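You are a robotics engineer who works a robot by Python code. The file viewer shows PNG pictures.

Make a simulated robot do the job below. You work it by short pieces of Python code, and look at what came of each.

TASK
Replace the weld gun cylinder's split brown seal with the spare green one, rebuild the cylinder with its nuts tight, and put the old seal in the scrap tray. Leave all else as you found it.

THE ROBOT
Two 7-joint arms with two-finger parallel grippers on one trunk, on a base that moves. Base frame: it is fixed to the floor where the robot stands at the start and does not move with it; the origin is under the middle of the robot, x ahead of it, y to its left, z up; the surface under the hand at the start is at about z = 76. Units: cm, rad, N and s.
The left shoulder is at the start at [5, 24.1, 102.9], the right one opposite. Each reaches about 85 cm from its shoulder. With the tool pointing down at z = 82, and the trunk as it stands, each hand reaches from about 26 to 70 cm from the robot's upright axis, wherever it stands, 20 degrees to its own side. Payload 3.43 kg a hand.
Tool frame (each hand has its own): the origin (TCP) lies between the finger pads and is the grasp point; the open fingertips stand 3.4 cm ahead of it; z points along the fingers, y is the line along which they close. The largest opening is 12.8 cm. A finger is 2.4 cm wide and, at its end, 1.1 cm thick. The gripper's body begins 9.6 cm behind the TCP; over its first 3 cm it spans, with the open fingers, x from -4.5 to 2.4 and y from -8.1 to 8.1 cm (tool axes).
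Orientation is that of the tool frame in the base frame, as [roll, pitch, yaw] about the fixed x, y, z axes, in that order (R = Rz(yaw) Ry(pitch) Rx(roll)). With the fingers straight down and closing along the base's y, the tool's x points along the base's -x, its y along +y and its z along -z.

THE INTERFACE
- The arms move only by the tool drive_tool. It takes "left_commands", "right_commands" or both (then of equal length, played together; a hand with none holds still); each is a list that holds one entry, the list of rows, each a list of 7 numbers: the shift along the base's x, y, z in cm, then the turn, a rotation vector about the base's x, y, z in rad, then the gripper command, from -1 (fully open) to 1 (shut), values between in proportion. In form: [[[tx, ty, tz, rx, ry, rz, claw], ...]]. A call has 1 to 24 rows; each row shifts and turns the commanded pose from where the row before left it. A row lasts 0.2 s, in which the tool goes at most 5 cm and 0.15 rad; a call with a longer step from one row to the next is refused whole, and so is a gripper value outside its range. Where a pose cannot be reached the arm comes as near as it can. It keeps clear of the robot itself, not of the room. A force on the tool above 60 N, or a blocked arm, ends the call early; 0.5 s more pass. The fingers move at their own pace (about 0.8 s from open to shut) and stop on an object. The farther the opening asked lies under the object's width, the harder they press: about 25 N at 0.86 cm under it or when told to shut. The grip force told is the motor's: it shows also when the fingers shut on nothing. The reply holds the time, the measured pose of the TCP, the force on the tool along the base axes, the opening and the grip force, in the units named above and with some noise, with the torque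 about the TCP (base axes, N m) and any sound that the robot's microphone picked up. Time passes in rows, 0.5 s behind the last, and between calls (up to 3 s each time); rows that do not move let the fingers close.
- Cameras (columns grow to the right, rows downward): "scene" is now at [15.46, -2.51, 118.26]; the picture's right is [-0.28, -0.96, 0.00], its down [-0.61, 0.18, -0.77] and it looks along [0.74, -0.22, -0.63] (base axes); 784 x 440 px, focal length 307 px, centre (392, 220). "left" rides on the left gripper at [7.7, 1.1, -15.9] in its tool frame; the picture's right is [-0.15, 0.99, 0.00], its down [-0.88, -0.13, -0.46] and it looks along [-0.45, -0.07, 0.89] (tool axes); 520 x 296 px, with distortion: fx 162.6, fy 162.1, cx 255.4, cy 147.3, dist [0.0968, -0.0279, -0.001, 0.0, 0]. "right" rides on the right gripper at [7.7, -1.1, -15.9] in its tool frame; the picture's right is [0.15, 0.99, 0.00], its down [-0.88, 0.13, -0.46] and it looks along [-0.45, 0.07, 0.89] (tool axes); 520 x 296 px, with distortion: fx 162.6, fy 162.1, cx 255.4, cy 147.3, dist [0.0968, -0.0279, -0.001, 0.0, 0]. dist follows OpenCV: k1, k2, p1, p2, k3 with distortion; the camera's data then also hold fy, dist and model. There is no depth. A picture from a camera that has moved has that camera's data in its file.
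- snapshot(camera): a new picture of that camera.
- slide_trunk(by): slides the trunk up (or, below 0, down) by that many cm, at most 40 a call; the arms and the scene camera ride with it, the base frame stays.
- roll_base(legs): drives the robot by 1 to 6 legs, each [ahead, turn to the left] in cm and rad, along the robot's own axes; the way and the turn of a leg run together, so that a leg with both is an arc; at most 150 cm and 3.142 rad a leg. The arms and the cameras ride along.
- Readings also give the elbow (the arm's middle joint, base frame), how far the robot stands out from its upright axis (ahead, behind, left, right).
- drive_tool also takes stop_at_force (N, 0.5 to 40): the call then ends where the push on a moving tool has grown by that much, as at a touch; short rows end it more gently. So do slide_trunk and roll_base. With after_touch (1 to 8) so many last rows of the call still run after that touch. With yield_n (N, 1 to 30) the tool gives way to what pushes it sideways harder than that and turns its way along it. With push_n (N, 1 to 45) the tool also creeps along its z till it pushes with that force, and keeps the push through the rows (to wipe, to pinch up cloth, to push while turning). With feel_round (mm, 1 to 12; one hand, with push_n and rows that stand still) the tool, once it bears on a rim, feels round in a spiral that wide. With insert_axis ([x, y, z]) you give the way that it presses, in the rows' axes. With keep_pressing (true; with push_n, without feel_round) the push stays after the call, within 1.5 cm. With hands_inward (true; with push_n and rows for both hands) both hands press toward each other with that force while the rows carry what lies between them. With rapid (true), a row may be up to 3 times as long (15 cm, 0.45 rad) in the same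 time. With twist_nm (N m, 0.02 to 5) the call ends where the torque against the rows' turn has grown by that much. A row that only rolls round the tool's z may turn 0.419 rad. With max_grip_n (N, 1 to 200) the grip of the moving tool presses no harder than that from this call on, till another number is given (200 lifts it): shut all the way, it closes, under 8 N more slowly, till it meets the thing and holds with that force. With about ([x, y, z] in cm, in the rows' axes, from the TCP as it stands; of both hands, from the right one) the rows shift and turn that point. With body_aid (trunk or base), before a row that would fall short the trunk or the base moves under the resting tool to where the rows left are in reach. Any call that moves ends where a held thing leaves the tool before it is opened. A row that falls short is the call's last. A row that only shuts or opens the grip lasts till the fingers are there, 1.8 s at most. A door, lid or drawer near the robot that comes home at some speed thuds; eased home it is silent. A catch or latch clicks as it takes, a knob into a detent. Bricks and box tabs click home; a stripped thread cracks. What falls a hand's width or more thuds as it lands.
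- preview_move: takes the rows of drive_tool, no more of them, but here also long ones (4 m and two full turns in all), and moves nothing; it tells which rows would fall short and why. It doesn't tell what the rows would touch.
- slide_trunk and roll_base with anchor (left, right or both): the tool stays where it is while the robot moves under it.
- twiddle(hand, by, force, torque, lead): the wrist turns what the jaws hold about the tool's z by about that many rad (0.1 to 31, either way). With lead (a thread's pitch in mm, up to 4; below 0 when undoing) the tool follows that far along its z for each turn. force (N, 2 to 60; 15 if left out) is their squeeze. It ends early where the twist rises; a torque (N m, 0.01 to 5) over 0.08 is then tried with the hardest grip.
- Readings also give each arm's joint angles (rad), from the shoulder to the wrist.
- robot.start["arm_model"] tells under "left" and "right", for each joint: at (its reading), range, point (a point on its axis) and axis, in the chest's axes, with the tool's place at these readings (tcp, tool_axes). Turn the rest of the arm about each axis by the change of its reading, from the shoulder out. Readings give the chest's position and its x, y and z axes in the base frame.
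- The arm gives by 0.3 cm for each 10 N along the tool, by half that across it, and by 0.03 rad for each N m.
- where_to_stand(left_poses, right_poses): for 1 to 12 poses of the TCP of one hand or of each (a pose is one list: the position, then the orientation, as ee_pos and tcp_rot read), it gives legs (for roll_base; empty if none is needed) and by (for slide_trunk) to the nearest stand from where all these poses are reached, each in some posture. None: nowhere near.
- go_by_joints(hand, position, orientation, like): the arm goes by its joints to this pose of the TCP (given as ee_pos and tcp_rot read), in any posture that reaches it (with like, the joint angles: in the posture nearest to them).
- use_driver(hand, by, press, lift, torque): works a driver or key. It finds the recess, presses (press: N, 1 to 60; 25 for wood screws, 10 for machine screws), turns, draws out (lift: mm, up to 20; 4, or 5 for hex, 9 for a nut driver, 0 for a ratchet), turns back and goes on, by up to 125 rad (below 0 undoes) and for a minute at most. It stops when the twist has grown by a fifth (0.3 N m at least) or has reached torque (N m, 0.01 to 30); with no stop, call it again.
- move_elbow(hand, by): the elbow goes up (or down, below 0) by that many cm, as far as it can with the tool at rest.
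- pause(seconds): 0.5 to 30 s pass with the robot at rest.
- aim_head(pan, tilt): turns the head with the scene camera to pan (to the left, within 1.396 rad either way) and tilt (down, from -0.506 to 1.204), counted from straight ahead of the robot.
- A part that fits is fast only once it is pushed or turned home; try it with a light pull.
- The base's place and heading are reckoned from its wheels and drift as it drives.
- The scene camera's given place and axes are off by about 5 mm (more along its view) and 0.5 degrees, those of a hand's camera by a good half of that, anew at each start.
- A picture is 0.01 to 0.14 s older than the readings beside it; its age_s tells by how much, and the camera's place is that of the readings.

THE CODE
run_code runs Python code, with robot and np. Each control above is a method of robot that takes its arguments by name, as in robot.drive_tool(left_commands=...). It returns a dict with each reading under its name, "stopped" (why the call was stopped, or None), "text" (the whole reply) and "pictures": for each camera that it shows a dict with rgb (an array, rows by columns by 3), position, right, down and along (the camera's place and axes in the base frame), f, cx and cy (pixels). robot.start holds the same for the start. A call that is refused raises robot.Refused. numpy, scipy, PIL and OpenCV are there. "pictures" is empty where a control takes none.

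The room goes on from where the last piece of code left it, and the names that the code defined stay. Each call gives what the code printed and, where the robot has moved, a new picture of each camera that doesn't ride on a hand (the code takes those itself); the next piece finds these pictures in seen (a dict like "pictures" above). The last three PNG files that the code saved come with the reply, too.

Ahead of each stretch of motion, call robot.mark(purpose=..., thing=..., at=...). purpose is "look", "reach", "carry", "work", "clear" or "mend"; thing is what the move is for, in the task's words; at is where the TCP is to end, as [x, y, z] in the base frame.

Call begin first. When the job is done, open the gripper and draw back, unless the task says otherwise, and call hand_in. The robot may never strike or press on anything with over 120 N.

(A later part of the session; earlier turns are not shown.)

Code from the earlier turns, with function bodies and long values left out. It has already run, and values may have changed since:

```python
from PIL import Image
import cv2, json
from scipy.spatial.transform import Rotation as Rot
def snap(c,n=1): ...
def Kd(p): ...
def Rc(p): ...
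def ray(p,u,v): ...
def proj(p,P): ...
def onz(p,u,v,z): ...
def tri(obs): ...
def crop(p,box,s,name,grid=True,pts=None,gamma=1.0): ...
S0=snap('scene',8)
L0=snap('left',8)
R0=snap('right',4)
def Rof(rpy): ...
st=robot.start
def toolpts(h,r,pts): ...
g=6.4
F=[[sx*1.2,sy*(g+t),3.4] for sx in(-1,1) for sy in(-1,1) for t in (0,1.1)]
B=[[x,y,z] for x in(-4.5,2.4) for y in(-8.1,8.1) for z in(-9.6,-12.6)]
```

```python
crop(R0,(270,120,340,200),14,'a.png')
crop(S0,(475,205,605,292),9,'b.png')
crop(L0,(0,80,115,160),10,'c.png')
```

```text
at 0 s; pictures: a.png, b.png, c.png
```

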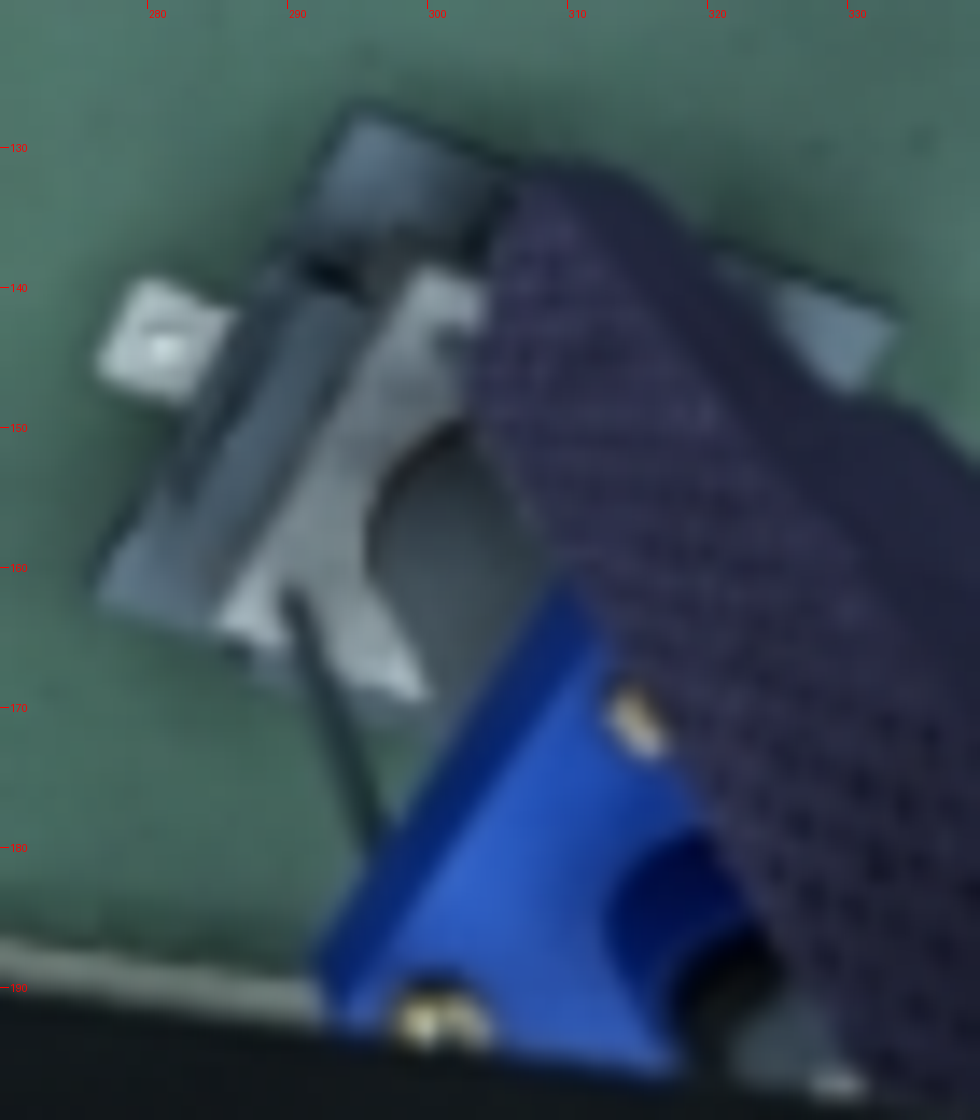

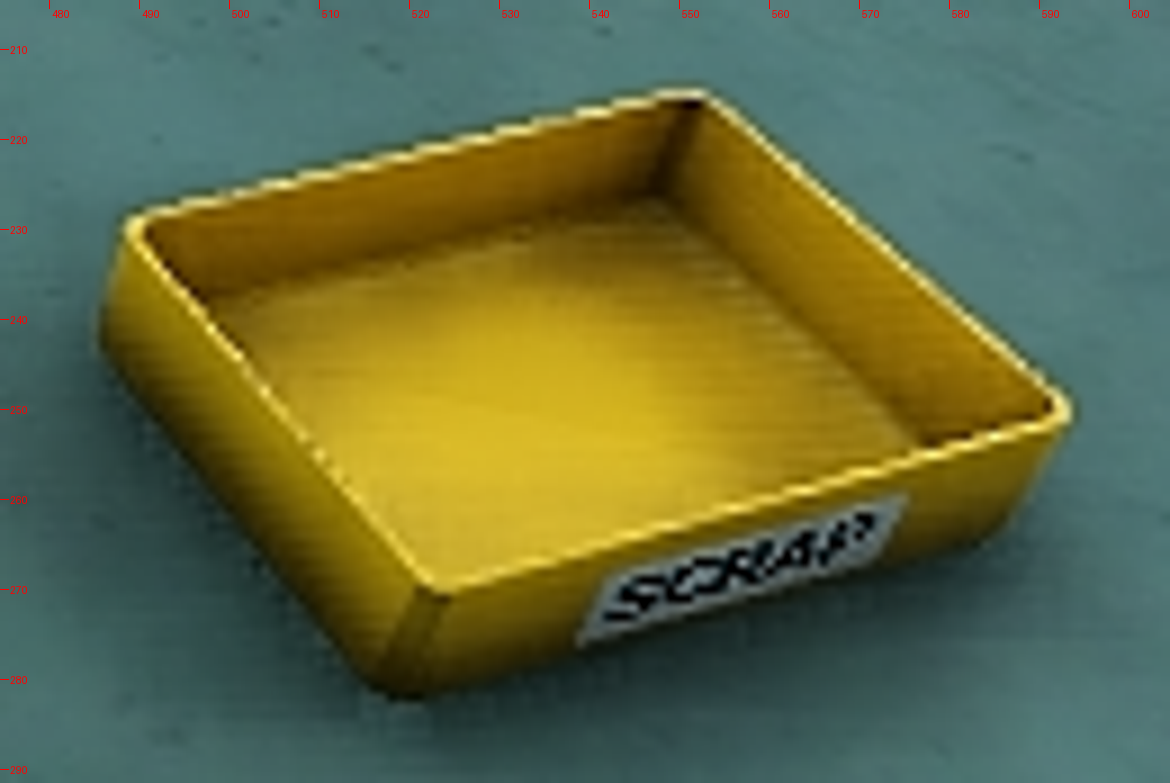

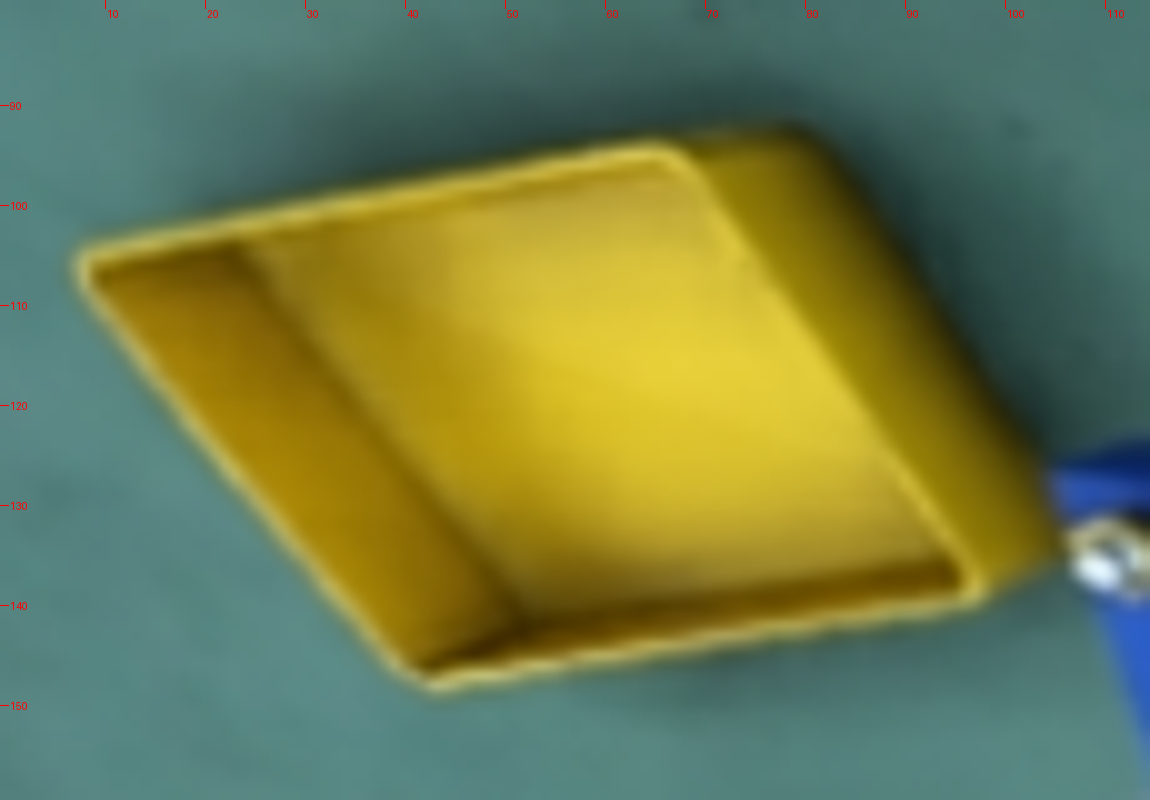

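```python
from scipy.optimize import least_squares
S0['cam']='scene';L0['cam']='left';R0['cam']='right'
def corr(p,d):
    q=dict(p); R=Rc(p)
    q['position']=p['position']+R.T@d[:3]
    R2=Rot.from_rotvec(d[3:]).as_matrix()@R
    q['right'],q['down'],q['along']=R2
    return q
def cyl(m,a,b,z):
    c,s=np.cos(m['psi']),np.sin(m['psi'])
    return np.array([m['cx']+c*a-s*b,m['cy']+s*a+c*b,z])
m0=dict(cx=51.,cy=-14.,psi=-0.24,h=4.4,s=3.25,zc=91.5,zs=92.6,zb=80,zt=105.5,zp=77.3,hp=6.1,hpx=6.1)
FE={
'capFL':lambda m:cyl(m,-m['h'],m['h'],m['zc']),'capFR':lambda m:cyl(m,-m['h'],-m['h'],m['zc']),
'capBL':lambda m:cyl(m,m['h'],m['h'],m['zc']),'capBR':lambda m:cyl(m,m['h'],-m['h'],m['zc']),
'sFL':lambda m:cyl(m,-m['s'],m['s'],m['zs']),'sFR':lambda m:cyl(m,-m['s'],-m['s'],m['zs']),
'sBL':lambda m:cyl(m,m['s'],m['s'],m['zs']),'sBR':lambda m:cyl(m,m['s'],-m['s'],m['zs']),
'bFL':lambda m:cyl(m,-m['h'],m['h'],m['zb']),'bFR':lambda m:cyl(m,-m['h'],-m['h'],m['zb']),
'bBL':lambda m:cyl(m,m['h'],m['h'],m['zb']),'bBR':lambda m:cyl(m,m['h'],-m['h'],m['zb']),
'pFL':lambda m:cyl(m,-m['hpx'],m['hp'],m['zp']),'pFR':lambda m:cyl(m,-m['hpx'],-m['hp'],m['zp']),
'pBR':lambda m:cyl(m,m['hpx'],-m['hp'],m['zp']),
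'dome':lambda m:cyl(m,0,0,m['zt']),
}
OBS=[(S0,'capFL',369.5,212.3,.5),(S0,'capFR',432,210.5,.5),(S0,'capBL',369.5,178.3,.5),(S0,'capBR',424,177.5,.8),
(S0,'sFL',377,201.5,.6),(S0,'sFR',423.3,200,.6),(S0,'sBL',377,177,.6),(S0,'sBR',418.3,175.5,.6),
(S0,'bFL',372.5,268.3,.5),(S0,'bFR',426,267,.5),(S0,'bBL',373,232.5,.7),(S0,'pFL',363,287.5,.5),(S0,'pFR',436,285,.5),(S0,'dome',400.3,102.3,.6),
(L0,'capFR',104.3,126.7,.7),(L0,'capFL',164.5,132,.8),(L0,'sFL',153,139.5,.7),(L0,'sFR',110,136,.7),(L0,'bFL',188.5,113.5,.5),(L0,'bFR',147.3,109.5,.5),
(L0,'pFL',198.5,104,.6),(L0,'pFR',144.5,99,.6),(L0,'dome',55,215.5,1.5),
(R0,'pFR',295,127,.6),(R0,'pFL',334,142.5,.6),(R0,'pBR',276,162.3,.6),(R0,'bFR',299.5,138,.6),(R0,'bBR',284.5,164,.6),(R0,'sBR',301.5,193.5,1.),
(S0,'boltL',357,260.5,.5),(L0,'boltL',205,128,.6),(S0,'boltR',438,258,.5),(R0,'boltR',281,143.7,.6),(L0,'boltR',144.5,123.5,1),
(S0,'b2L',219.5,254,.5),(L0,'b2L',296.7,145.3,.6),(R0,'b2L',390.5,193,.8),(S0,'b2R',275.7,252,.5),(L0,'b2R',260.8,142.5,.6),
(S0,'tFL',523,270,.8),(L0,'tFL',66.5,95,.8),(R0,'tFL',247,111,.8),(S0,'tFR',593,250,.8),(L0,'tFR',7.5,105.5,.8),(R0,'tFR',186.5,104,.8),
(S0,'tBL',489,229,.8),(L0,'tBL',97,139,.8),(R0,'tBL',243.5,149,.8),(S0,'tBR',551,215,.8),(L0,'tBR',42,148,.8),
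(S0,'ring',246,249.7,.5),(L0,'ring',279.7,145.6,.5),(S0,'span',216,225.5,.5),(L0,'span',303.6,170,.5),(S0,'card',257,233,.7),(L0,'card',276,161.5,.7)]
KN=[(S0,toolpts('left',st,[[1.15,6.4+.55,3.4]])[0],156.7,202.8,1.),(S0,toolpts('left',st,[[1.15,-6.4-.55,3.4]])[0],292.3,182.7,1.),
(S0,toolpts('right',st,[[1.15,6.4+.55,3.4]])[0],529.7,185,1.),(S0,toolpts('right',st,[[1.15,-6.4-.55,3.4]])[0],633.5,166.3,1.),
(R0,toolpts('right',st,[[1.15,-6.4-.55,3.4]])[0],198,115,1.),(R0,toolpts('right',st,[[1.15,6.4+.55,3.4]])[0],310.5,131.3,1.),
(L0,toolpts('left',st,[[1.15,6.4+.55,3.4]])[0],310,118.5,1.)]
def BA(OBS,KN,m0,FE,verbose=True,extra=None):
    free=sorted({o[1] for o in OBS if o[1] not in FE})
    X0=[tri([(p,u,v) for p,n,u,v,s in OBS if n==f])[0] for f in free]
    keys=list(m0); cams=['scene','left','right']
    x0=np.r_[np.zeros(18),[m0[k] for k in keys],np.ravel(X0)]
    def unpack(x):
        D={c:x[6*i:6*i+6] for i,c in enumerate(cams)}; m=dict(zip(keys,x[18:18+len(keys)]))
        return D,m,dict(zip(free,x[18+len(keys):].reshape(-1,3)))
    def res(x):
        D,m,X=unpack(x); out=[]; cc={}
        def C(p):
            if id(p) not in cc: cc[id(p)]=corr(p,D[p['cam']])
            return cc[id(p)]
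        for p,n,u,v,s in OBS: out+=list((proj(C(p),FE[n](m) if n in FE else X[n])[0]-[u,v])/s)
        for p,P,u,v,s in KN: out+=list((proj(C(p),P)[0]-[u,v])/s)
        out+=list(D['scene']/[.5,.5,.8,.01,.01,.01])
        for c in cams[1:]: out+=list(D[c]/[.25,.25,.35,.005,.005,.005])
        if extra: out+=list(extra(m,X))
        return np.array(out)
    r=least_squares(res,x0,loss='soft_l1',f_scale=1.5,x_scale='jac'); D,m,X=unpack(r.x)
    sd=np.sqrt(np.diag(np.linalg.pinv(r.jac.T@r.jac)))
    if verbose:
        for c in D: print(c,D[c][:3],np.degrees(D[c][3:]))
        print({k:(round(float(v),3),round(float(sd[18+i]),3)) for i,(k,v) in enumerate(m.items())}); print(X)
        e=r.fun[:2*(len(OBS)+len(KN))].reshape(-1,2); print('rms',np.sqrt((e**2).mean()))
        for o,ee in zip(OBS+KN,e):
            if np.abs(ee).max()>1.8: print(o[0]['cam'],o[1],ee*o[4])
    return D,m,X
D,m,X=BA(OBS,KN,m0,FE)
```

```text
scene [-0.07  0.85 -0.57] [0.34 0.07 0.08]
left [ 0.12 -0.17 -0.27] [-0.25  0.04 -0.13]
right [ 0.05  0.02 -0.07] [-0.04 -0.03  0.07]
{'cx': (51.396, 0.14), 'cy': (-14.113, 0.067), 'psi': (-0.242, 0.005), 'h': (4.47, 0.03), 's': (3.293, 0.035), 'zc': (91.19, 0.146), 'zs': (92.192, 0.144), 'zb': (79.338, 0.217), 'zt': (104.91, 0.112), 'zp': (76.72, 0.238), 'hp': (6.139, 0.056), 'hpx': (6.217, 0.086)}
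{'b2L': array([61.69, 17.14, 76.91]), 'b2R': array([59.38,  7.22, 76.82]), 'boltL': array([53.  , -6.89, 76.79]), 'boltR': array([ 49.56, -21.33,  76.67]), 'card': array([66.49, 10.91, 76.39]), 'ring': array([60.74, 12.31, 77.56]), 'span': array([70.05, 18.69, 77.34]), 'tBL': array([ 51.27, -32.05,  79.64]), 'tBR': array([ 51.86, -46.59,  79.27]), 'tFL': array([ 40.79, -32.37,  79.42]), 'tFR': array([ 41.23, -46.81,  79.41])}
rms 0.3974562708921109
left capFL [-1.85 -0.13]
at 0 s; pictures: none, as the robot has not moved
```

```python
S=corr(S0,D['scene']);Lc=corr(L0,D['left']);Rr=corr(R0,D['right'])
C=np.array([m['cx'],m['cy']])
def rad(p,u,v,C):
    r=ray(p,u,v); o=p['position'][:2]; d=r[:2]/np.linalg.norm(r[:2]); t=(C-o)@d
    return round(abs(d[0]*(C-o)[1]-d[1]*(C-o)[0]),2), round(p['position'][2]+t*r[2]/np.linalg.norm(r[:2]),2)
def zfront(p,u,v,C,R):
    r=ray(p,u,v); o=p['position'][:2]; d=r[:2]/np.linalg.norm(r[:2]); t=(C-o)@d-R
    return round(p['position'][2]+t*r[2]/np.linalg.norm(r[:2]),2)
for n,a,b,v in [('ecap',394.4,406.6,108),('shank',394.5,405.8,130),('holder',389.5,410,150),('white',388.5,410,166),('rod',392.5,406.5,175),('black',388.5,409.7,182),('boss',386.5,411.3,190),('barrel',381,415.8,235),('barrel',381.5,415,250)]:
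    print(n,rad(S,a,v,C),rad(S,b,v,C))
for n,v,R in [('ecap/shank',115,.7),('holdertop',142.5,1.3),('holder bot',165.5,1.3),('white bot',171,1.35),('black top',184.5,1.4),('black bot',189.3,1.4),('boss bot',200.3,1.7),('barrel bot',258.5,2.8),('seal bot',260.7,2.8)]:
    print(n,zfront(S,399,v,C,R))
print('tip',rad(S,400.3,96.3,C))
Cf=cyl(m,-m['h'],0,0)[:2]
print('cap under',zfront(S,400,221.3,Cf,0), 'base side',zfront(S,376,278,cyl(m,-m['h'],3.9,0)[:2],0))
for n,a,b,c,u,v in [('FL',-1,1,0,372.5,205),('FL',-1,1,0,382.2,205),('FR',-1,-1,0,418.4,204),('FR',-1,-1,0,428.3,204)]:
    print(n,rad(S,u,v,cyl(m,a*m['s'],b*m['s'],0)[:2]))
print('rod',rad(S,376,230,cyl(m,-m['s'],m['s'],0)[:2]),rad(S,380.6,230,cyl(m,-m['s'],m['s'],0)[:2]))
def circ(c,R,z,n=40): 
    a=np.linspace(0,2*np.pi,n,endpoint=False); return np.c_[c[0]+R*np.cos(a),c[1]+R*np.sin(a),np.full(n,z)]
crop(S,(210,228,290,278),14,'a.png',pts=proj(S,np.r_[circ(X['ring'],2.85,77.55),circ(X['ring'],2.35,77.55)]))
crop(S,(365,168,437,226),18,'b.png',gamma=.8)
crop(S,(365,232,437,290),18,'c.png',gamma=.6)
```

```text
ecap (np.float64(0.73), np.float64(104.19)) (np.float64(0.8), np.float64(104.2))
shank (np.float64(0.7), np.float64(101.3)) (np.float64(0.78), np.float64(101.32))
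holder (np.float64(1.38), np.float64(98.43)) (np.float64(1.44), np.float64(98.47))
white (np.float64(1.53), np.float64(95.94)) (np.float64(1.54), np.float64(95.99))
rod (np.float64(0.96), np.float64(94.44)) (np.float64(1.08), np.float64(94.48))
black (np.float64(1.55), np.float64(93.25)) (np.float64(1.59), np.float64(93.31))
boss (np.float64(1.86), np.float64(91.84)) (np.float64(1.89), np.float64(91.91))
barrel (np.float64(2.9), np.float64(82.73)) (np.float64(3.01), np.float64(82.89))
barrel (np.float64(2.89), np.float64(79.13)) (np.float64(3.05), np.float64(79.32))
ecap/shank 103.56
holdertop 100.15
holder bot 96.75
white bot 95.91
black top 93.71
black bot 92.88
boss bot 91.12
barrel bot 79.78
seal bot 79.24
tip (np.float64(0.02), np.float64(105.62))
cap under 89.37 base side 76.92
FL (np.float64(0.68), np.float64(91.59))
FL (np.float64(0.71), np.float64(91.53))
FR (np.float64(0.66), np.float64(91.46))
FR (np.float64(0.75), np.float64(91.59))
rod (np.float64(0.34), np.float64(86.8)) (np.float64(0.37), np.float64(86.76))
at 0 s; pictures: a.png, b.png, c.png
```

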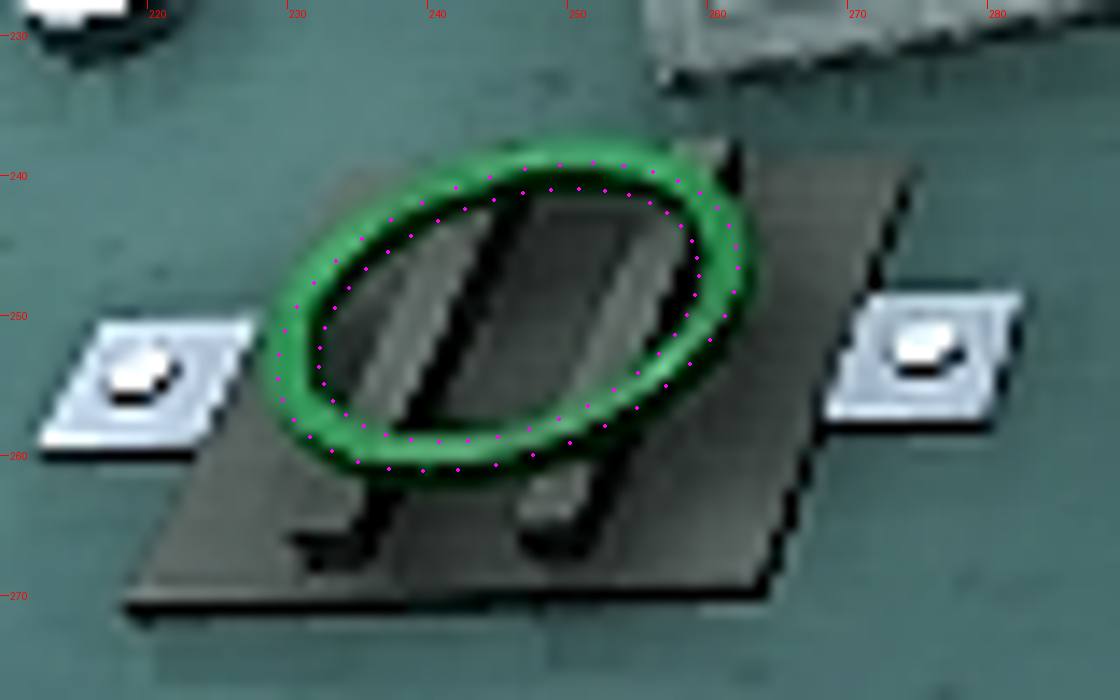

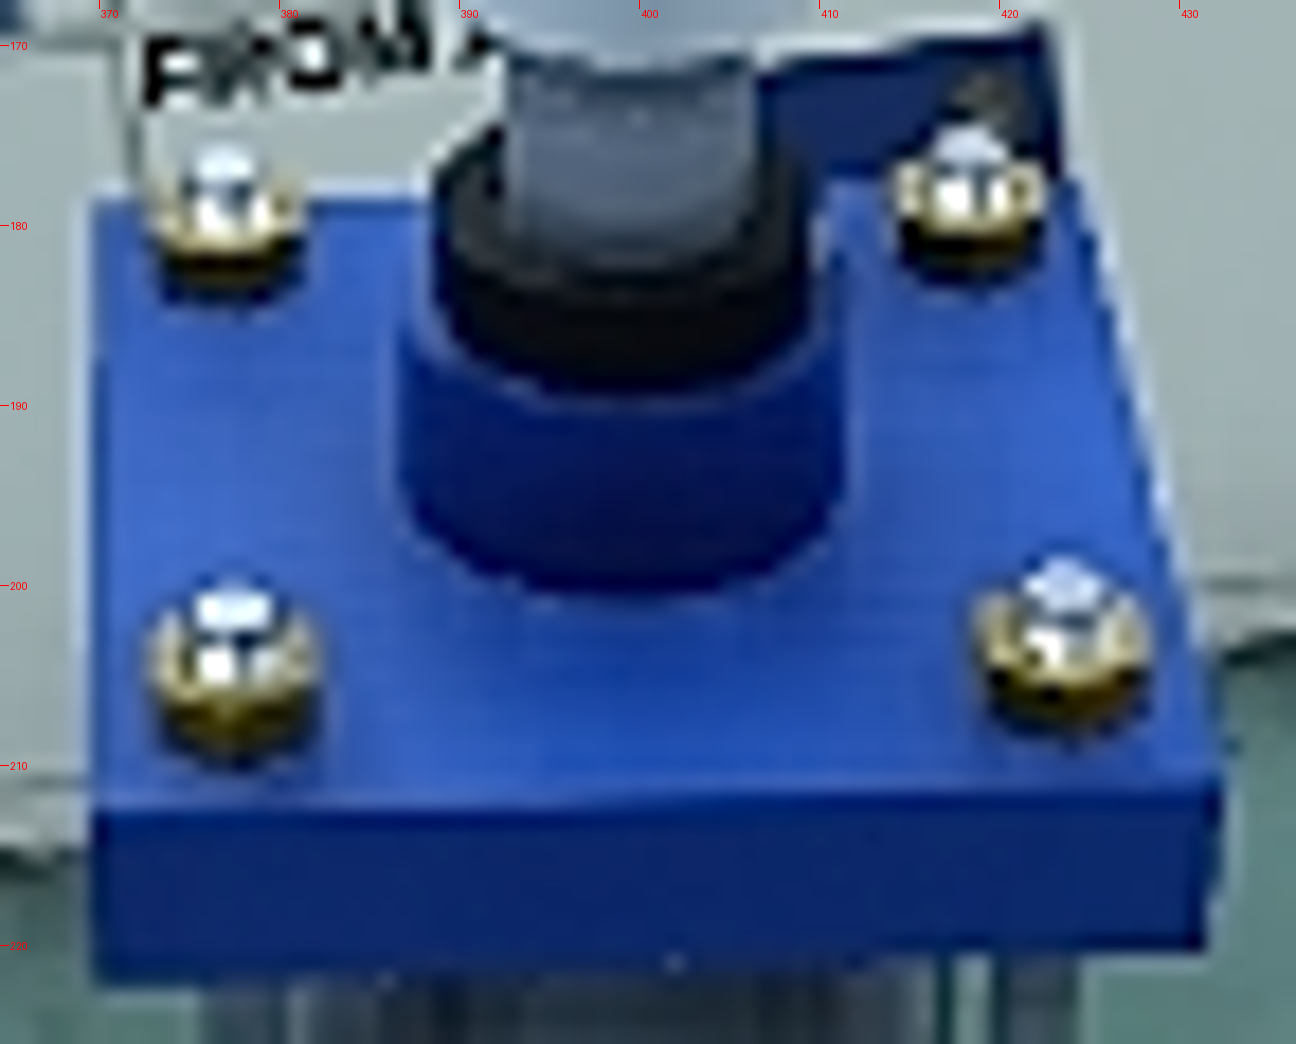

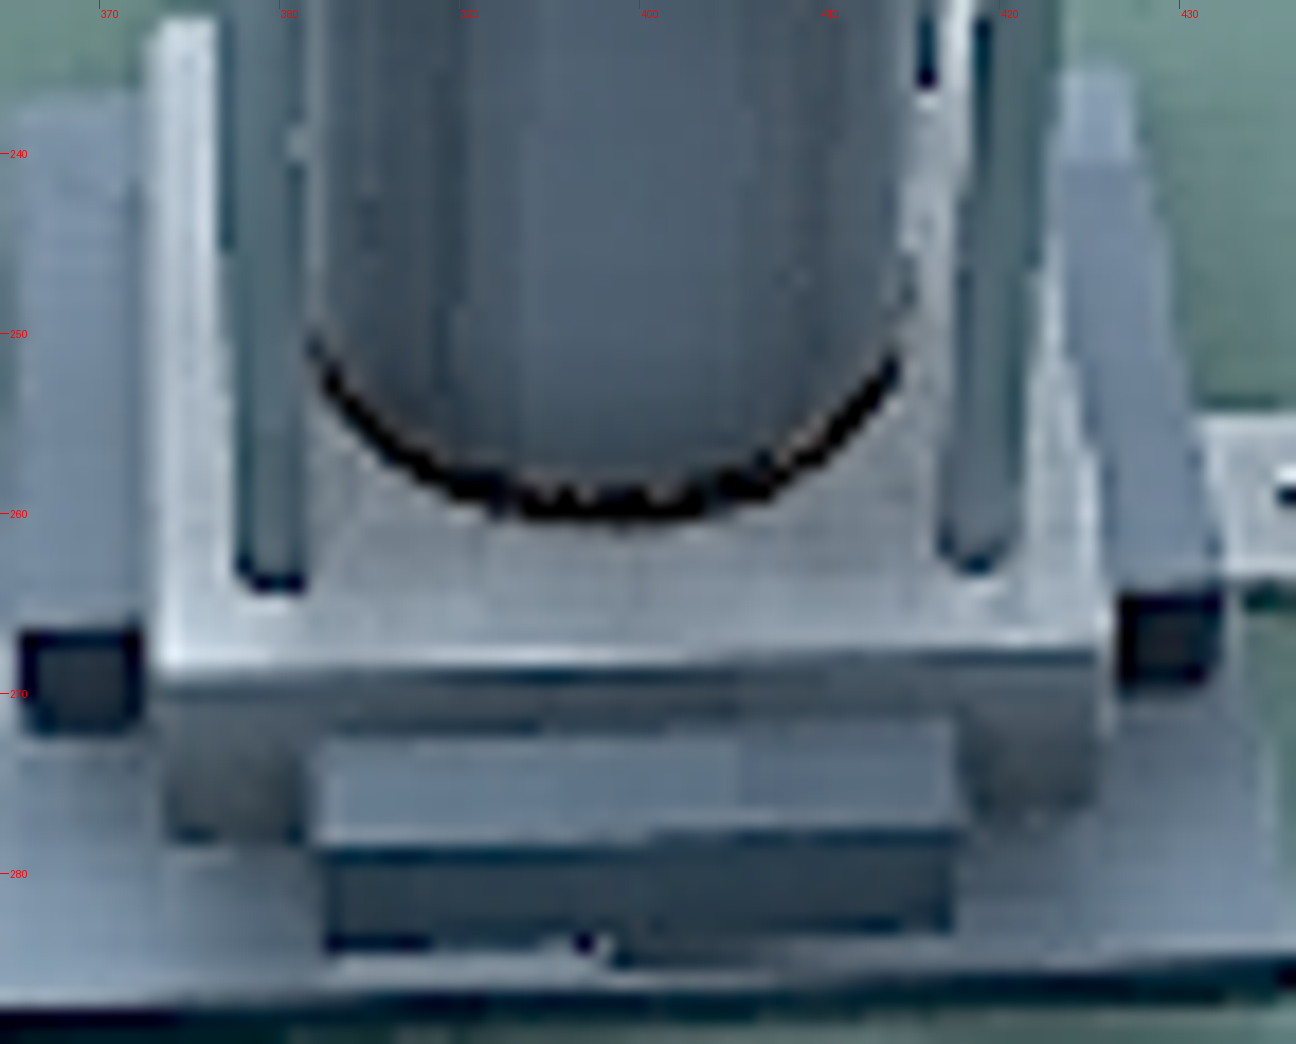

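```python
AM=st['arm_model']
def fk(h,q,full=False):
    a=AM[h]; R=np.eye(3); t=np.zeros(3); pts=[]
    for i in range(7):
        p=np.array(a['point'][i]); ax=np.array(a['axis'][i]); ax=ax/np.linalg.norm(ax)
        pts.append(R@p+t)
        Ri=Rot.from_rotvec(ax*(q[i]-a['at'][i])).as_matrix()
        t=R@(p-Ri@p)+t; R=R@Ri
    T=np.array(a['tool_axes']).T
    P=R@np.array(a['tcp'])+t
    return (P,R@T,np.array(pts)) if full else (P,R@T)
def Rz(a): return Rot.from_rotvec([0,0,a]).as_matrix()
def Rdown(yaw): return Rof([np.pi,0,yaw])
def ik(h,P,R,chest=(0,0,103,0),q0=None,w=0.02):
    lo,hi=np.array(AM[h]['range']).T
    Rb=Rz(chest[3]); Pl=Rb.T@(np.array(P)-chest[:3]); Rl=Rb.T@R
    q0=np.array(AM[h]['at'] if q0 is None else q0)
    def f(q):
        p,r=fk(h,q); return np.r_[p-Pl,20*Rot.from_matrix(r@Rl.T).as_rotvec(),w*(q-q0)]
    s=least_squares(f,np.clip(q0,lo+.06,hi-.06),bounds=(lo+.05,hi-.05))
    return s.x,np.linalg.norm(s.fun[:6])
# table edge, card, wheels, rail
for u,v in [(5,369),(400,352),(780,336)]: print('edge',onz(S,u,v,76))
print('card bottom',onz(S,257,233,76),onz(S,449,201,76))
for u,v in [(312,40),(368,48)]: print('wheel',onz(Rr,u,v,5))
Rt=Rof(st['right_tcp_rot']);P0=np.array(st['right_ee_pos'])
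for u,v in [(120,174),(250,188),(385,204)]:
    r=Rt.T@ray(Rr,u,v);o=Rt.T@(Rr['position']-P0); print('rail',o+r*(-9.6-o[2])/r[2])
A=onz(S,257,233,76);Bc=onz(S,449,201,76)
print(tri([(S,257,233),(Lc,276,161.5)]))
for nm,u,v,base in [('TL',223.5,76,A),('TR',436,62,Bc)]:
    e=(Bc-A)/np.linalg.norm(Bc-A); r=ray(S,u,v); t=((base-S['position'])@e)/(r@e); print(nm,S['position']+t*r)
```

```text
edge [47.68 42.52 76.  ]
edge [34.86 -9.35 76.  ]
edge [ 21.37 -63.72  76.  ]
card bottom [66.97 11.04 76.  ] [ 66.08 -31.14  76.  ]
wheel [14.97 -1.36  5.  ]
wheel [14.87 31.48  5.  ]
rail [ 2.17 -6.4  -9.6 ]
rail [ 2.14 -0.44 -9.6 ]
rail [ 2.25  6.39 -9.6 ]
(array([66.49, 10.9 , 76.39]), [array([ 0.1, -0. ]), array([ 0., -0.])])
TL [ 82.56  10.71 102.03]
TR [ 80.74 -31.45 102.2 ]
at 0 s; pictures: none, as the robot has not moved
```

```python
e1=np.array([np.cos(m['psi']),np.sin(m['psi']),0]);e2=np.array([-e1[1],e1[0],0]);ez=np.array([0,0,1.])
def Rside(t=0):
    z=-e2*np.cos(t)-ez*np.sin(t); x=ez*np.cos(t)-e2*np.sin(t); return np.c_[x,np.cross(z,x),z]
NUT={'FL':(-1,1),'FR':(-1,-1),'BL':(1,1),'BR':(1,-1)}
def nutyaw(n): a,b=NUT[n]; return (np.arctan2(-b,-a)+m['psi'])%(2*np.pi)
def stand(d,t,dz): return np.array([d*np.sinc(t/np.pi),d*(1-np.cos(t))/t if t else 0,103+dz,t])
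yawc=np.pi+m['psi']
for d,t,dz in [(8,.15,0),(8,.15,6),(9,.1,4),(6,.25,4)]:
    ch=stand(d,t,dz); print('==',d,t,dz,ch)
    for nm,P,y in [('green',[60.7,12.3,80.5],yawc),('base',[51.4,-14.1,82.8],yawc),('up',[51.4,-14.1,102],yawc),('tray',[46.3,-39,82],np.pi),('park',[42,-24,79.5],np.pi)]+[(n,cyl(m,NUT[n][0]*3.3,NUT[n][1]*3.3,95),nutyaw(n)) for n in NUT]:
        q,e=ik('right',P,Rdown(y),ch); print(nm,round(np.degrees(y)),q,round(e,2))
    for nm,P in [('grip',cyl(m,0,0,90.3)),('lift',cyl(m,0,0,106)),('aside',[42,22,112])]:
        q,e=ik('left',P,Rside(0),ch); print('L',nm,q,round(e,2))
```

```text
== 8 0.15 0 [  7.97   0.6  103.     0.15]
green 166 [-1.1   2.52  1.05  1.9  -1.32  0.76 -1.6 ] 15.43
base 166 [-0.75  2.52  0.66  2.01 -1.07  1.04 -1.81] 0.0
up 166 [-0.49  2.52  0.85  1.74 -0.77  1.53 -1.97] 0.0
tray 180 [ 0.08  2.12 -0.37  2.09 -1.18  1.09 -2.7 ] 0.0
park 180 [-0.54  1.98  0.43  2.41 -1.44  1.21 -1.98] 0.0
FL 301 [-1.1   2.52  1.64  2.35 -1.37  1.72 -2.95] 13.28
FR 31 [-0.31  2.52  0.54  2.05 -0.73  1.24  0.35] 0.0
BL 211 [-0.79  2.52  1.01  1.7  -0.97  1.47 -2.67] 0.0
BR 121 [-0.46  2.52  0.57  1.82 -0.79  1.3  -1.34] 0.0
L grip [ 1.05  0.09 -1.18  1.24 -0.68  0.96 -1.44] 0.0
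L lift [ 1.35  0.11 -1.14  1.33 -0.6   0.89 -1.15] 0.0
L aside [ 1.64  1.13 -1.37  1.66  0.01  1.42 -1.32] 0.0
== 8 0.15 6 [  7.97   0.6  109.     0.15]
green 166 [-1.1   2.52  0.93  1.94 -1.38  0.63 -1.58] 17.15
base 166 [-0.92  2.52  0.65  2.01 -1.24  0.95 -1.72] 0.0
up 166 [-0.52  2.52  0.75  1.87 -0.81  1.35 -1.95] 0.0
tray 180 [-0.1   2.06 -0.36  2.08 -1.31  0.94 -2.63] 0.0
park 180 [-0.79  2.    0.44  2.39 -1.65  1.08 -1.9 ] 0.0
FL 301 [-1.1   2.52  1.38  2.43 -1.59  1.52 -2.95] 12.26
FR 31 [-0.41  2.52  0.5   2.14 -0.86  1.07  0.43] 0.0
BL 211 [-0.85  2.52  0.92  1.78 -1.04  1.31 -2.64] 0.0
BR 121 [-0.55  2.52  0.51  1.9  -0.87  1.14 -1.29] 0.0
L grip [ 0.95  0.06 -1.18  1.12 -0.7   1.03 -1.57] 0.0
L lift [ 1.23  0.12 -1.17  1.33 -0.63  0.9  -1.25] 0.0
L aside [ 1.55  1.16 -1.45  1.7  -0.01  1.42 -1.47] 0.0
== 9 0.1 4 [  8.99   0.45 107.     0.1 ]
green 166 [-1.1   2.52  0.98  1.97 -1.37  0.64 -1.59] 18.0
base 166 [-0.95  2.52  0.78  2.01 -1.23  1.04 -1.71] 0.0
up 166 [-0.6   2.52  0.92  1.82 -0.84  1.45 -1.91] 0.0
tray 180 [-0.1   2.   -0.23  2.1  -1.33  1.08 -2.61] 0.0
park 180 [-0.76  2.09  0.48  2.4  -1.56  1.07 -1.91] 0.0
FL 301 [-1.1   2.52  1.48  2.43 -1.54  1.54 -2.95] 12.73
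FR 31 [-0.45  2.52  0.62  2.1  -0.84  1.15  0.44] 0.0
BL 211 [-0.97  2.52  1.16  1.75 -1.11  1.46 -2.59] 0.0
BR 121 [-0.59  2.52  0.65  1.87 -0.88  1.22 -1.27] 0.0
L grip [ 0.96  0.17 -1.19  1.29 -0.68  0.93 -1.51] 0.0
L lift [ 1.27  0.22 -1.18  1.45 -0.61  0.82 -1.19] 0.0
L aside [ 1.63  1.27 -1.48  1.78  0.02  1.4  -1.43] 0.0
== 6 0.25 4 [  5.94   0.75 107.     0.25]
green 166 [-1.1   2.52  0.93  1.84 -1.32  0.73 -1.6 ] 13.56
base 166 [-0.78  2.42  0.53  2.04 -1.18  0.96 -1.77] 0.0
up 166 [-0.4   2.45  0.63  1.85 -0.79  1.41 -1.99] 0.0
tray 180 [ 0.05  2.2  -0.6   2.08 -1.15  0.87 -2.76] 0.0
park 180 [-0.55  1.73  0.33  2.41 -1.65  1.32 -1.98] 0.0
FL 301 [-1.1   2.44  1.46  2.41 -1.49  1.66 -2.95] 12.71
FR 31 [-0.24  2.52  0.31  2.13 -0.77  1.09  0.33] 0.0
BL 211 [-0.69  2.45  0.75  1.78 -0.96  1.31 -2.7 ] 0.0
BR 121 [-0.4   2.48  0.35  1.89 -0.81  1.17 -1.35] 0.0
L grip [ 1.03 -0.16 -1.14  0.85 -0.73  1.18 -1.59] 0.0
L lift [ 1.29 -0.1  -1.12  1.05 -0.64  1.06 -1.28] 0.0
L aside [ 1.5   0.9  -1.31  1.5  -0.08  1.47 -1.37] 0.0
at 0 s; pictures: none, as the robot has not moved
```

```python
def pose(P,R): return [float(x) for x in P]+[float(x) for x in Rot.from_matrix(R).as_euler('xyz')]
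RP=[pose([60.7,12.3,80.5],Rdown(yawc)),pose([51.4,-14.1,82.8],Rdown(yawc)),pose([51.4,-14.1,102],Rdown(yawc)),pose([46.3,-39,82],Rdown(np.pi))]
LP=[pose(cyl(m,0,0,90.3),Rside(0)),pose(cyl(m,0,0,106),Rside(0))]
r=robot.where_to_stand(right_poses=RP,left_poses=LP);print(r['text'])
r=robot.where_to_stand(left_poses=RP);print(r['text'])
r=robot.where_to_stand(left_poses=RP[:3]);print(r['text'])
rng=np.random.default_rng(0)
def ikm(h,P,R,ch,n=8):
    lo,hi=np.array(AM[h]['range']).T; out=[]
    for i in range(n):
        q,e=ik(h,P,R,ch,q0=rng.uniform(lo,hi),w=0.002); out.append((round(e,2),q))
    return sorted(out,key=lambda x:x[0])
for d,t,dz in [(8,.15,0),(8,.35,0)]:
    ch=stand(d,t,dz)
    for e,q in ikm('right',[60.7,12.3,80.5],Rdown(yawc),ch)[:4]: print(d,t,e,q)
```

```text
solution.py:74: UserWarning: Gimbal lock detected. Setting third angle to zero since it is not possible to uniquely determine all angles.
legs: [[0.0, 0.321], [23.72, 0.0], [0.0, -0.321]]
by: 0.0
legs: [[0.0, -0.983], [27.04, 0.0], [0.0, 0.983]]
by: 0.0
legs: [[0.0, -0.464], [16.77, 0.0], [0.0, 0.464]]
by: 0.0
8 0.15 0.0 [ 1.96 -0.21 -2.36  0.93  2.46 -1.21  1.2 ]
8 0.15 0.0 [ 1.47 -0.07 -1.33  0.93 -1.8   1.71 -1.77]
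8 0.15 0.0 [ 1.64 -0.06 -1.66  0.93 -1.46  1.54 -1.76]
8 0.15 7.94 [ 1.61 -0.35  2.52  0.08 -2.25 -1.69  0.7 ]
8 0.35 0.0 [ 1.23  0.2  -0.96  1.29  1.06 -1.96  1.48]
8 0.35 0.0 [ 1.23  0.2  -0.96  1.29  1.06 -1.96  1.48]
8 0.35 0.0 [ 1.26  0.22 -1.01  1.29  1.12 -1.92  1.5 ]
8 0.35 6.37 [ 1.38 -0.35  0.14  0.37 -0.21 -1.96  0.87]
at 0 s; pictures: scene
```

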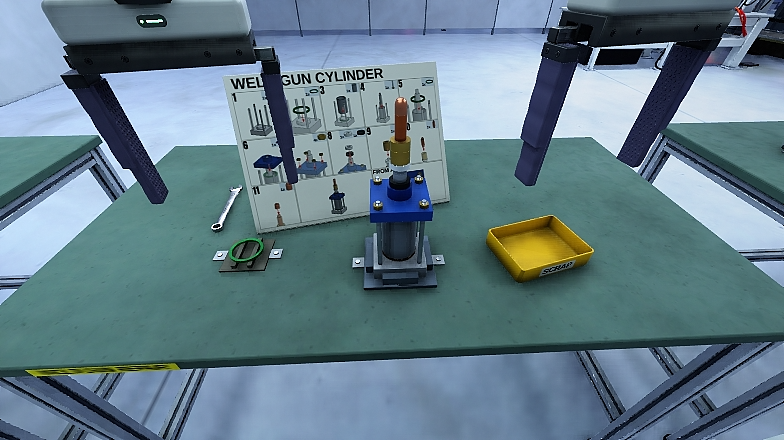

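```python
cur={h:(np.array(st[h+'_ee_pos']),Rof(st[h+'_tcp_rot'])) for h in('left','right')}
def prev(h,seq,ch=None):
    P,R=cur[h]; rows=[]
    for Pn,Rn in seq:
        Pn=np.array(Pn,float)
        if ch is not None:
            Rb=Rz(ch[3]); Pn=Rb.T@(Pn-ch[:3])+[0,0,103]; Rn=Rb.T@Rn
        rows.append([*map(float,Pn-P),*map(float,Rot.from_matrix(Rn@R.T).as_rotvec()),0.]);P,R=Pn,Rn
    return robot.preview_move(**{h+'_commands':[rows]})
def RsideR(t=0):
    z=e2*np.cos(t)-ez*np.sin(t); x=ez*np.cos(t)+e2*np.sin(t); return np.c_[x,np.cross(z,x),z]
for d,t,dz in [(8,-.35,0),(8,-.5,0),(8,-.5,6)]:
    ch=stand(d,t,dz); print('=====',d,t,dz)
    print(prev('left',[([51.4,-14.1,102],Rdown(yawc)),([51.4,-14.1,82.8],Rdown(yawc)),([51.4,-14.1,97],Rdown(yawc)),([46,-36.5,90],Rdown(yawc)),([46,-36.5,80],Rdown(yawc)),([60.7,12.3,80.5],Rdown(yawc))],ch)['text'])
    print(prev('right',[(cyl(m,0,-12,90.3),RsideR(0)),(cyl(m,0,0,90.3),RsideR(0)),(cyl(m,0,0,106),RsideR(0))],ch)['text'])
```

```text
===== 8 -0.35 0
left hand would fall short: row 4, 5, 6 (row 4: the arm would meet the robot's body; short by 7.2 cm and 0.0 rad; another posture of the arm reaches the last pose; with body_aid the robot looks for a place from which the rows are in reach)
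right hand would fall short: row 2, 3 (row 2: joint 1, 2 at its end (1 is at the shoulder); short by 10.0 cm and 0.0 rad; another posture of the arm reaches the last pose; with body_aid the robot looks for a place from which the rows are in reach)
===== 8 -0.5 0
left hand would fall short: row 4 (row 4: the arm would meet the robot's body; short by 0.6 cm and 0.0 rad; another posture of the arm reaches the last pose; with body_aid the robot looks for a place from which the rows are in reach)
right hand would fall short: row 1, 2, 3 (row 1: joint 1, 2 at its end (1 is at the shoulder); short by 7.4 cm and 0.419 rad; another posture of the arm reaches the last pose; with body_aid the robot looks for a place from which the rows are in reach)
===== 8 -0.5 6
every row is in reach
right hand would fall short: row 1, 2, 3 (row 1: joint 1, 2 at its end (1 is at the shoulder); short by 10.5 cm and 0.559 rad; another posture of the arm reaches the last pose; with body_aid the robot looks for a place from which the rows are in reach)
at 0 s; pictures: scene
```

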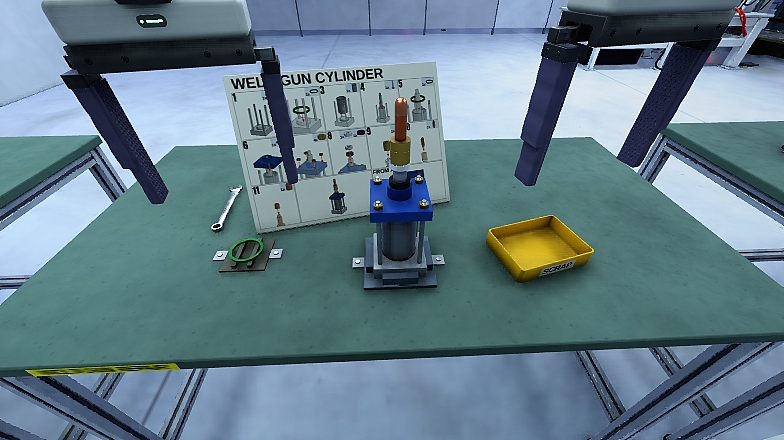

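```python
def nutseq(n):
    P=cyl(m,NUT[n][0]*3.3,NUT[n][1]*3.3,94.8);y=nutyaw(n)
    return [(P+[0,0,4],Rdown(y)),(P,Rdown(y+.8)),(P,Rdown(y-.8)),(P+[0,0,4],Rdown(y))]
for d,t,dz in [(8,-.1,0),(8,-.2,0),(8,-.1,-5),(8,-.2,5)]:
    ch=stand(d,t,dz); print('=====',d,t,dz)
    print(prev('left',[([51.4,-14.1,103],Rdown(yawc)),([51.4,-14.1,82.8],Rdown(yawc)),([60.7,12.3,80.5],Rdown(yawc))],ch)['text'][:170])
    print(prev('left',nutseq('BL')+nutseq('FL'),ch)['text'][:170])
    print(prev('right',nutseq('BR')+nutseq('FR'),ch)['text'][:170])
    for tl in (0,.3,.55):
        print(tl,prev('right',[(cyl(m,0,-10,95),RsideR(tl)),(cyl(m,0,0,90.3),RsideR(tl)),(cyl(m,0,0,107),RsideR(tl)),(cyl(m,-3,-25,107),RsideR(tl))],ch)['text'][:170])
```

```text
===== 8 -0.1 0
every row is in reach
every row is in reach
right hand would fall short: row 1, 2, 3, 4, 5, 6, 8 (row 1: joint 1, 2 at its end (1 is at the shoulder); short by 3.4 cm and 0.157 rad; another posture of the arm reach
0 every row is in reach
0.3 every row is in reach
0.55 every row is in reach
===== 8 -0.2 0
every row is in reach
every row is in reach
right hand would fall short: row 1, 2, 3, 4, 5, 6, 7, 8 (row 1: joint 2 at its end (1 is at the shoulder); short by 8.8 cm and 0.279 rad; another posture of the arm reach
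0 every row is in reach
0.3 every row is in reach
0.55 every row is in reach
===== 8 -0.1 -5
left hand would fall short: row 1 (row 1: the arm would meet the robot's body; short by 1.0 cm and 0.0 rad; another posture of the arm reaches the last pose; with body_ai
every row is in reach
right hand would fall short: row 1, 2, 3, 4, 5, 6, 7, 8 (row 1: joint 2 at its end (1 is at the shoulder); short by 4.7 cm and 0.227 rad; another posture of the arm reach
0 every row is in reach
0.3 every row is in reach
0.55 every row is in reach
===== 8 -0.2 5
every row is in reach
every row is in reach
right hand would fall short: row 1, 2, 3, 4, 5, 6, 7, 8 (row 1: joint 1, 2 at its end (1 is at the shoulder); short by 8.2 cm and 0.244 rad; another posture of the arm re
0 right hand would fall short: row 2 (row 2: joint 1, 2 at its end (1 is at the shoulder); short by 3.5 cm and 0.0 rad; another posture of the arm reaches the last pose; wi
0.3 every row is in reach
0.55 every row is in reach
at 0 s; pictures: scene
```

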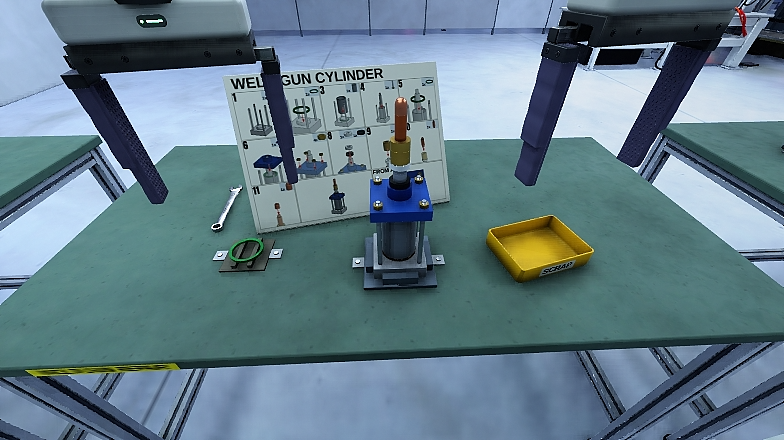

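```python
for d,t,dz in [(8,0,0),(9,-.03,-3),(10,0,0)]:
    ch=stand(d,t,dz); print('=====',d,t,dz)
    print(prev('left',[([51.4,-14.1,102],Rdown(yawc)),([51.4,-14.1,82.8],Rdown(yawc)),([60.7,12.3,80.5],Rdown(yawc))],ch)['text'][:170])
    print(prev('left',nutseq('BL')+nutseq('FL'),ch)['text'][:170])
    print(prev('right',nutseq('BR')+nutseq('FR'),ch)['text'][:170])
ch=stand(8,-.2,3)
qn=np.array([2.0,.6,-1.4,1.5,-1.2,1.8,-1.])
for P,y in [([44,-32,104],nutyaw('BR')),(cyl(m,3.3,-3.3,95),nutyaw('BR')),(cyl(m,-3.3,-3.3,95),nutyaw('FR'))]:
    q,e=ik('right',P,Rdown(y),ch,q0=qn); print(q,e)
q1,e=ik('right',[44,-32,104],Rdown(nutyaw('BR')),ch,q0=qn)
q0=np.array(AM['right']['at'])
for s in np.linspace(0,1,9):
    P,R,pts=fk('right',q0+(q1-q0)*s,True); print(Rz(ch[3])@P+ch[:3],R[:,2],pts[3])
```

```text
===== 8 0 0
left hand would fall short: row 1, 2 (row 1: the arm would meet the robot's body; short by 2.4 cm and 0.035 rad; another posture of the arm reaches the last pose; with bo
left hand would fall short: row 1, 2, 4, 5 (row 1: the arm would meet the robot's body; short by 1.0 cm and 0.035 rad; another posture of the arm reaches the last pose; w
every row is in reach
===== 9 -0.03 -3
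left hand would fall short: row 1 (row 1: the arm would meet the robot's body; short by 1.9 cm and 0.017 rad; another posture of the arm reaches the last pose; with body_
every row is in reach
every row is in reach
===== 10 0 0
left hand would fall short: row 1 (row 1: the arm would meet the robot's body; short by 1.5 cm and 0.017 rad; another posture of the arm reaches the last pose; with body_
every row is in reach
every row is in reach
[ 2.    0.83 -1.43  1.74 -1.18  1.96 -1.31] 9.255140667787013e-06
[ 1.83  0.37 -1.54  1.46 -1.34  1.72 -1.2 ] 8.192866659017706e-06
[ 1.99  0.45 -1.68  1.75 -1.19  1.58  0.54] 4.625668103164761e-05
[ 38.86 -38.33 106.72] [ 0. -0. -1.] [ 12.68 -46.66  19.94]
[ 35.4  -45.13 107.39] [ 0.07  0.1  -0.99] [  6.96 -50.38  16.47]
[ 32.87 -48.79 105.48] [ 0.12  0.23 -0.97] [  3.88 -53.1   11.1 ]
[ 32.64 -49.33 102.42] [ 0.12  0.37 -0.92] [  3.98 -54.7    5.31]
[ 34.63 -47.17  99.9 ] [ 0.08  0.47 -0.88] [  7.07 -55.1    0.67]
[ 37.72 -43.19  98.93] [ 0.01  0.5  -0.87] [ 12.18 -54.3   -1.53]
[ 40.66 -38.53  99.56] [-0.06  0.43 -0.9 ] [ 17.91 -52.36  -0.61]
[ 42.76 -34.45 101.33] [-0.07  0.26 -0.96] [ 22.7  -49.42   3.35]
[ 44. -32. 104.] [ 0.  0. -1.] [ 25.23 -45.64   9.6 ]
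at 0 s; pictures: scene
```

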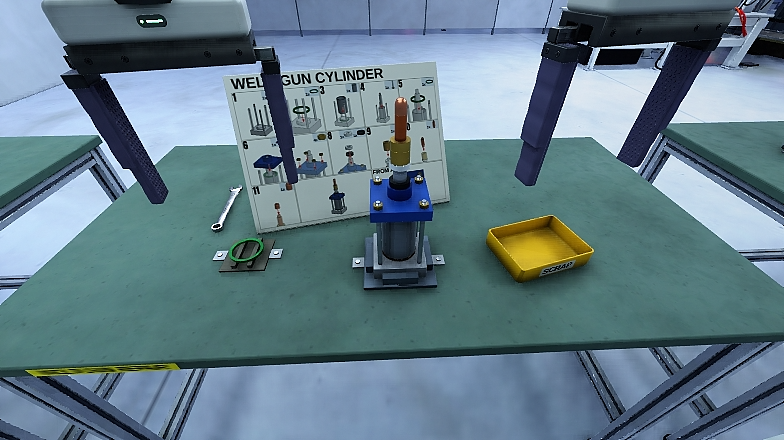

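```python
last={}
def upd(r):
    global last
    if 'left_ee_pos' in r:
        last=r
        for h in('left','right'): cur[h]=(np.array(r[h+'_ee_pos']),Rof(r[h+'_tcp_rot']))
    return r
robot.mark(purpose='reach',thing='weld gun cylinder',at=[47.9,7.4,102.0])
r=upd(robot.roll_base(legs=[[8,-0.2]],anchor='left'));print(r['text'])
r=upd(robot.aim_head(pan=0.0,tilt=0.72));print(r['stopped'],r['head pan, tilt'])
```

```text
time_s: 2.8
left_ee_pos: [47.71, 7.42, 101.89]
left_tcp_rot: [-3.139, 0.005, -3.141]
left_force: [-0.5, 0.3, 0.5]
left_moment: [0.02, -0.01, 0.0]
left_finger_gap: 12.8
left_grip_force: 0.0
left_joint angles: [1.969, 0.67, -1.304, 1.827, -1.108, 1.96, -1.648]
left_elbow: [43.89, 34.67, 113.1]
right_ee_pos: [38.71, -38.32, 103.55]
right_tcp_rot: [-3.141, 0.0, 2.938]
right_force: [0.6, 0.2, -0.2]
right_moment: [0.01, 0.0, 0.03]
right_finger_gap: 12.81
right_grip_force: 0.0
right_joint angles: [-0.295, 2.286, 0.702, 1.789, -0.838, 1.67, -2.519]
right_elbow: [10.54, -48.9, 122.66]
trunk travel left (down, up): [-20.0, 20.1]
robot x, y, heading: [7.66, -0.97, -0.205]
stands out: [42.5, 28.0, 48.4, 54.1]
chest position: [7.71, -0.71, 102.87]
chest axes: [[0.9801, -0.1985, -0.0001], [0.1985, 0.9801, -0.0001], [0.0001, 0.0, 1.0]]
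head pan, tilt: [-0.288, 0.686]
None [0.0, 0.721]
at 4 s; pictures: scene
```

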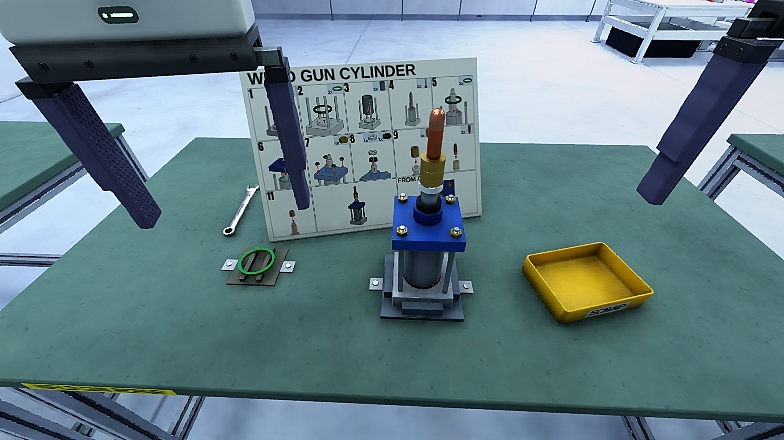

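```python
def snap2(c,n=6):
    p=snap(c,n);p['cam']=c;return p
S1=snap2('scene',8);L1=snap2('left');R1=snap2('right');st1=last
print(S1['position'],L1['position'])
def feats(m): return np.array([f(m) for f in FE.values()]+list(X.values()))
crop(S1,(360,100,485,330),6,'a.png',pts=proj(corr(S1,D['scene']),feats(m)),gamma=.8)
crop(S1,(240,55,490,245),5.6,'b.png',grid=False)
crop(L1,(30,85,320,235),5,'c.png',pts=proj(corr(L1,D['left']),feats(m)))
```

```text
[ 23.12  -3.85 117.95] [ 39.99   8.57 117.96]
at 4 s; pictures: a.png, b.png, c.png
```

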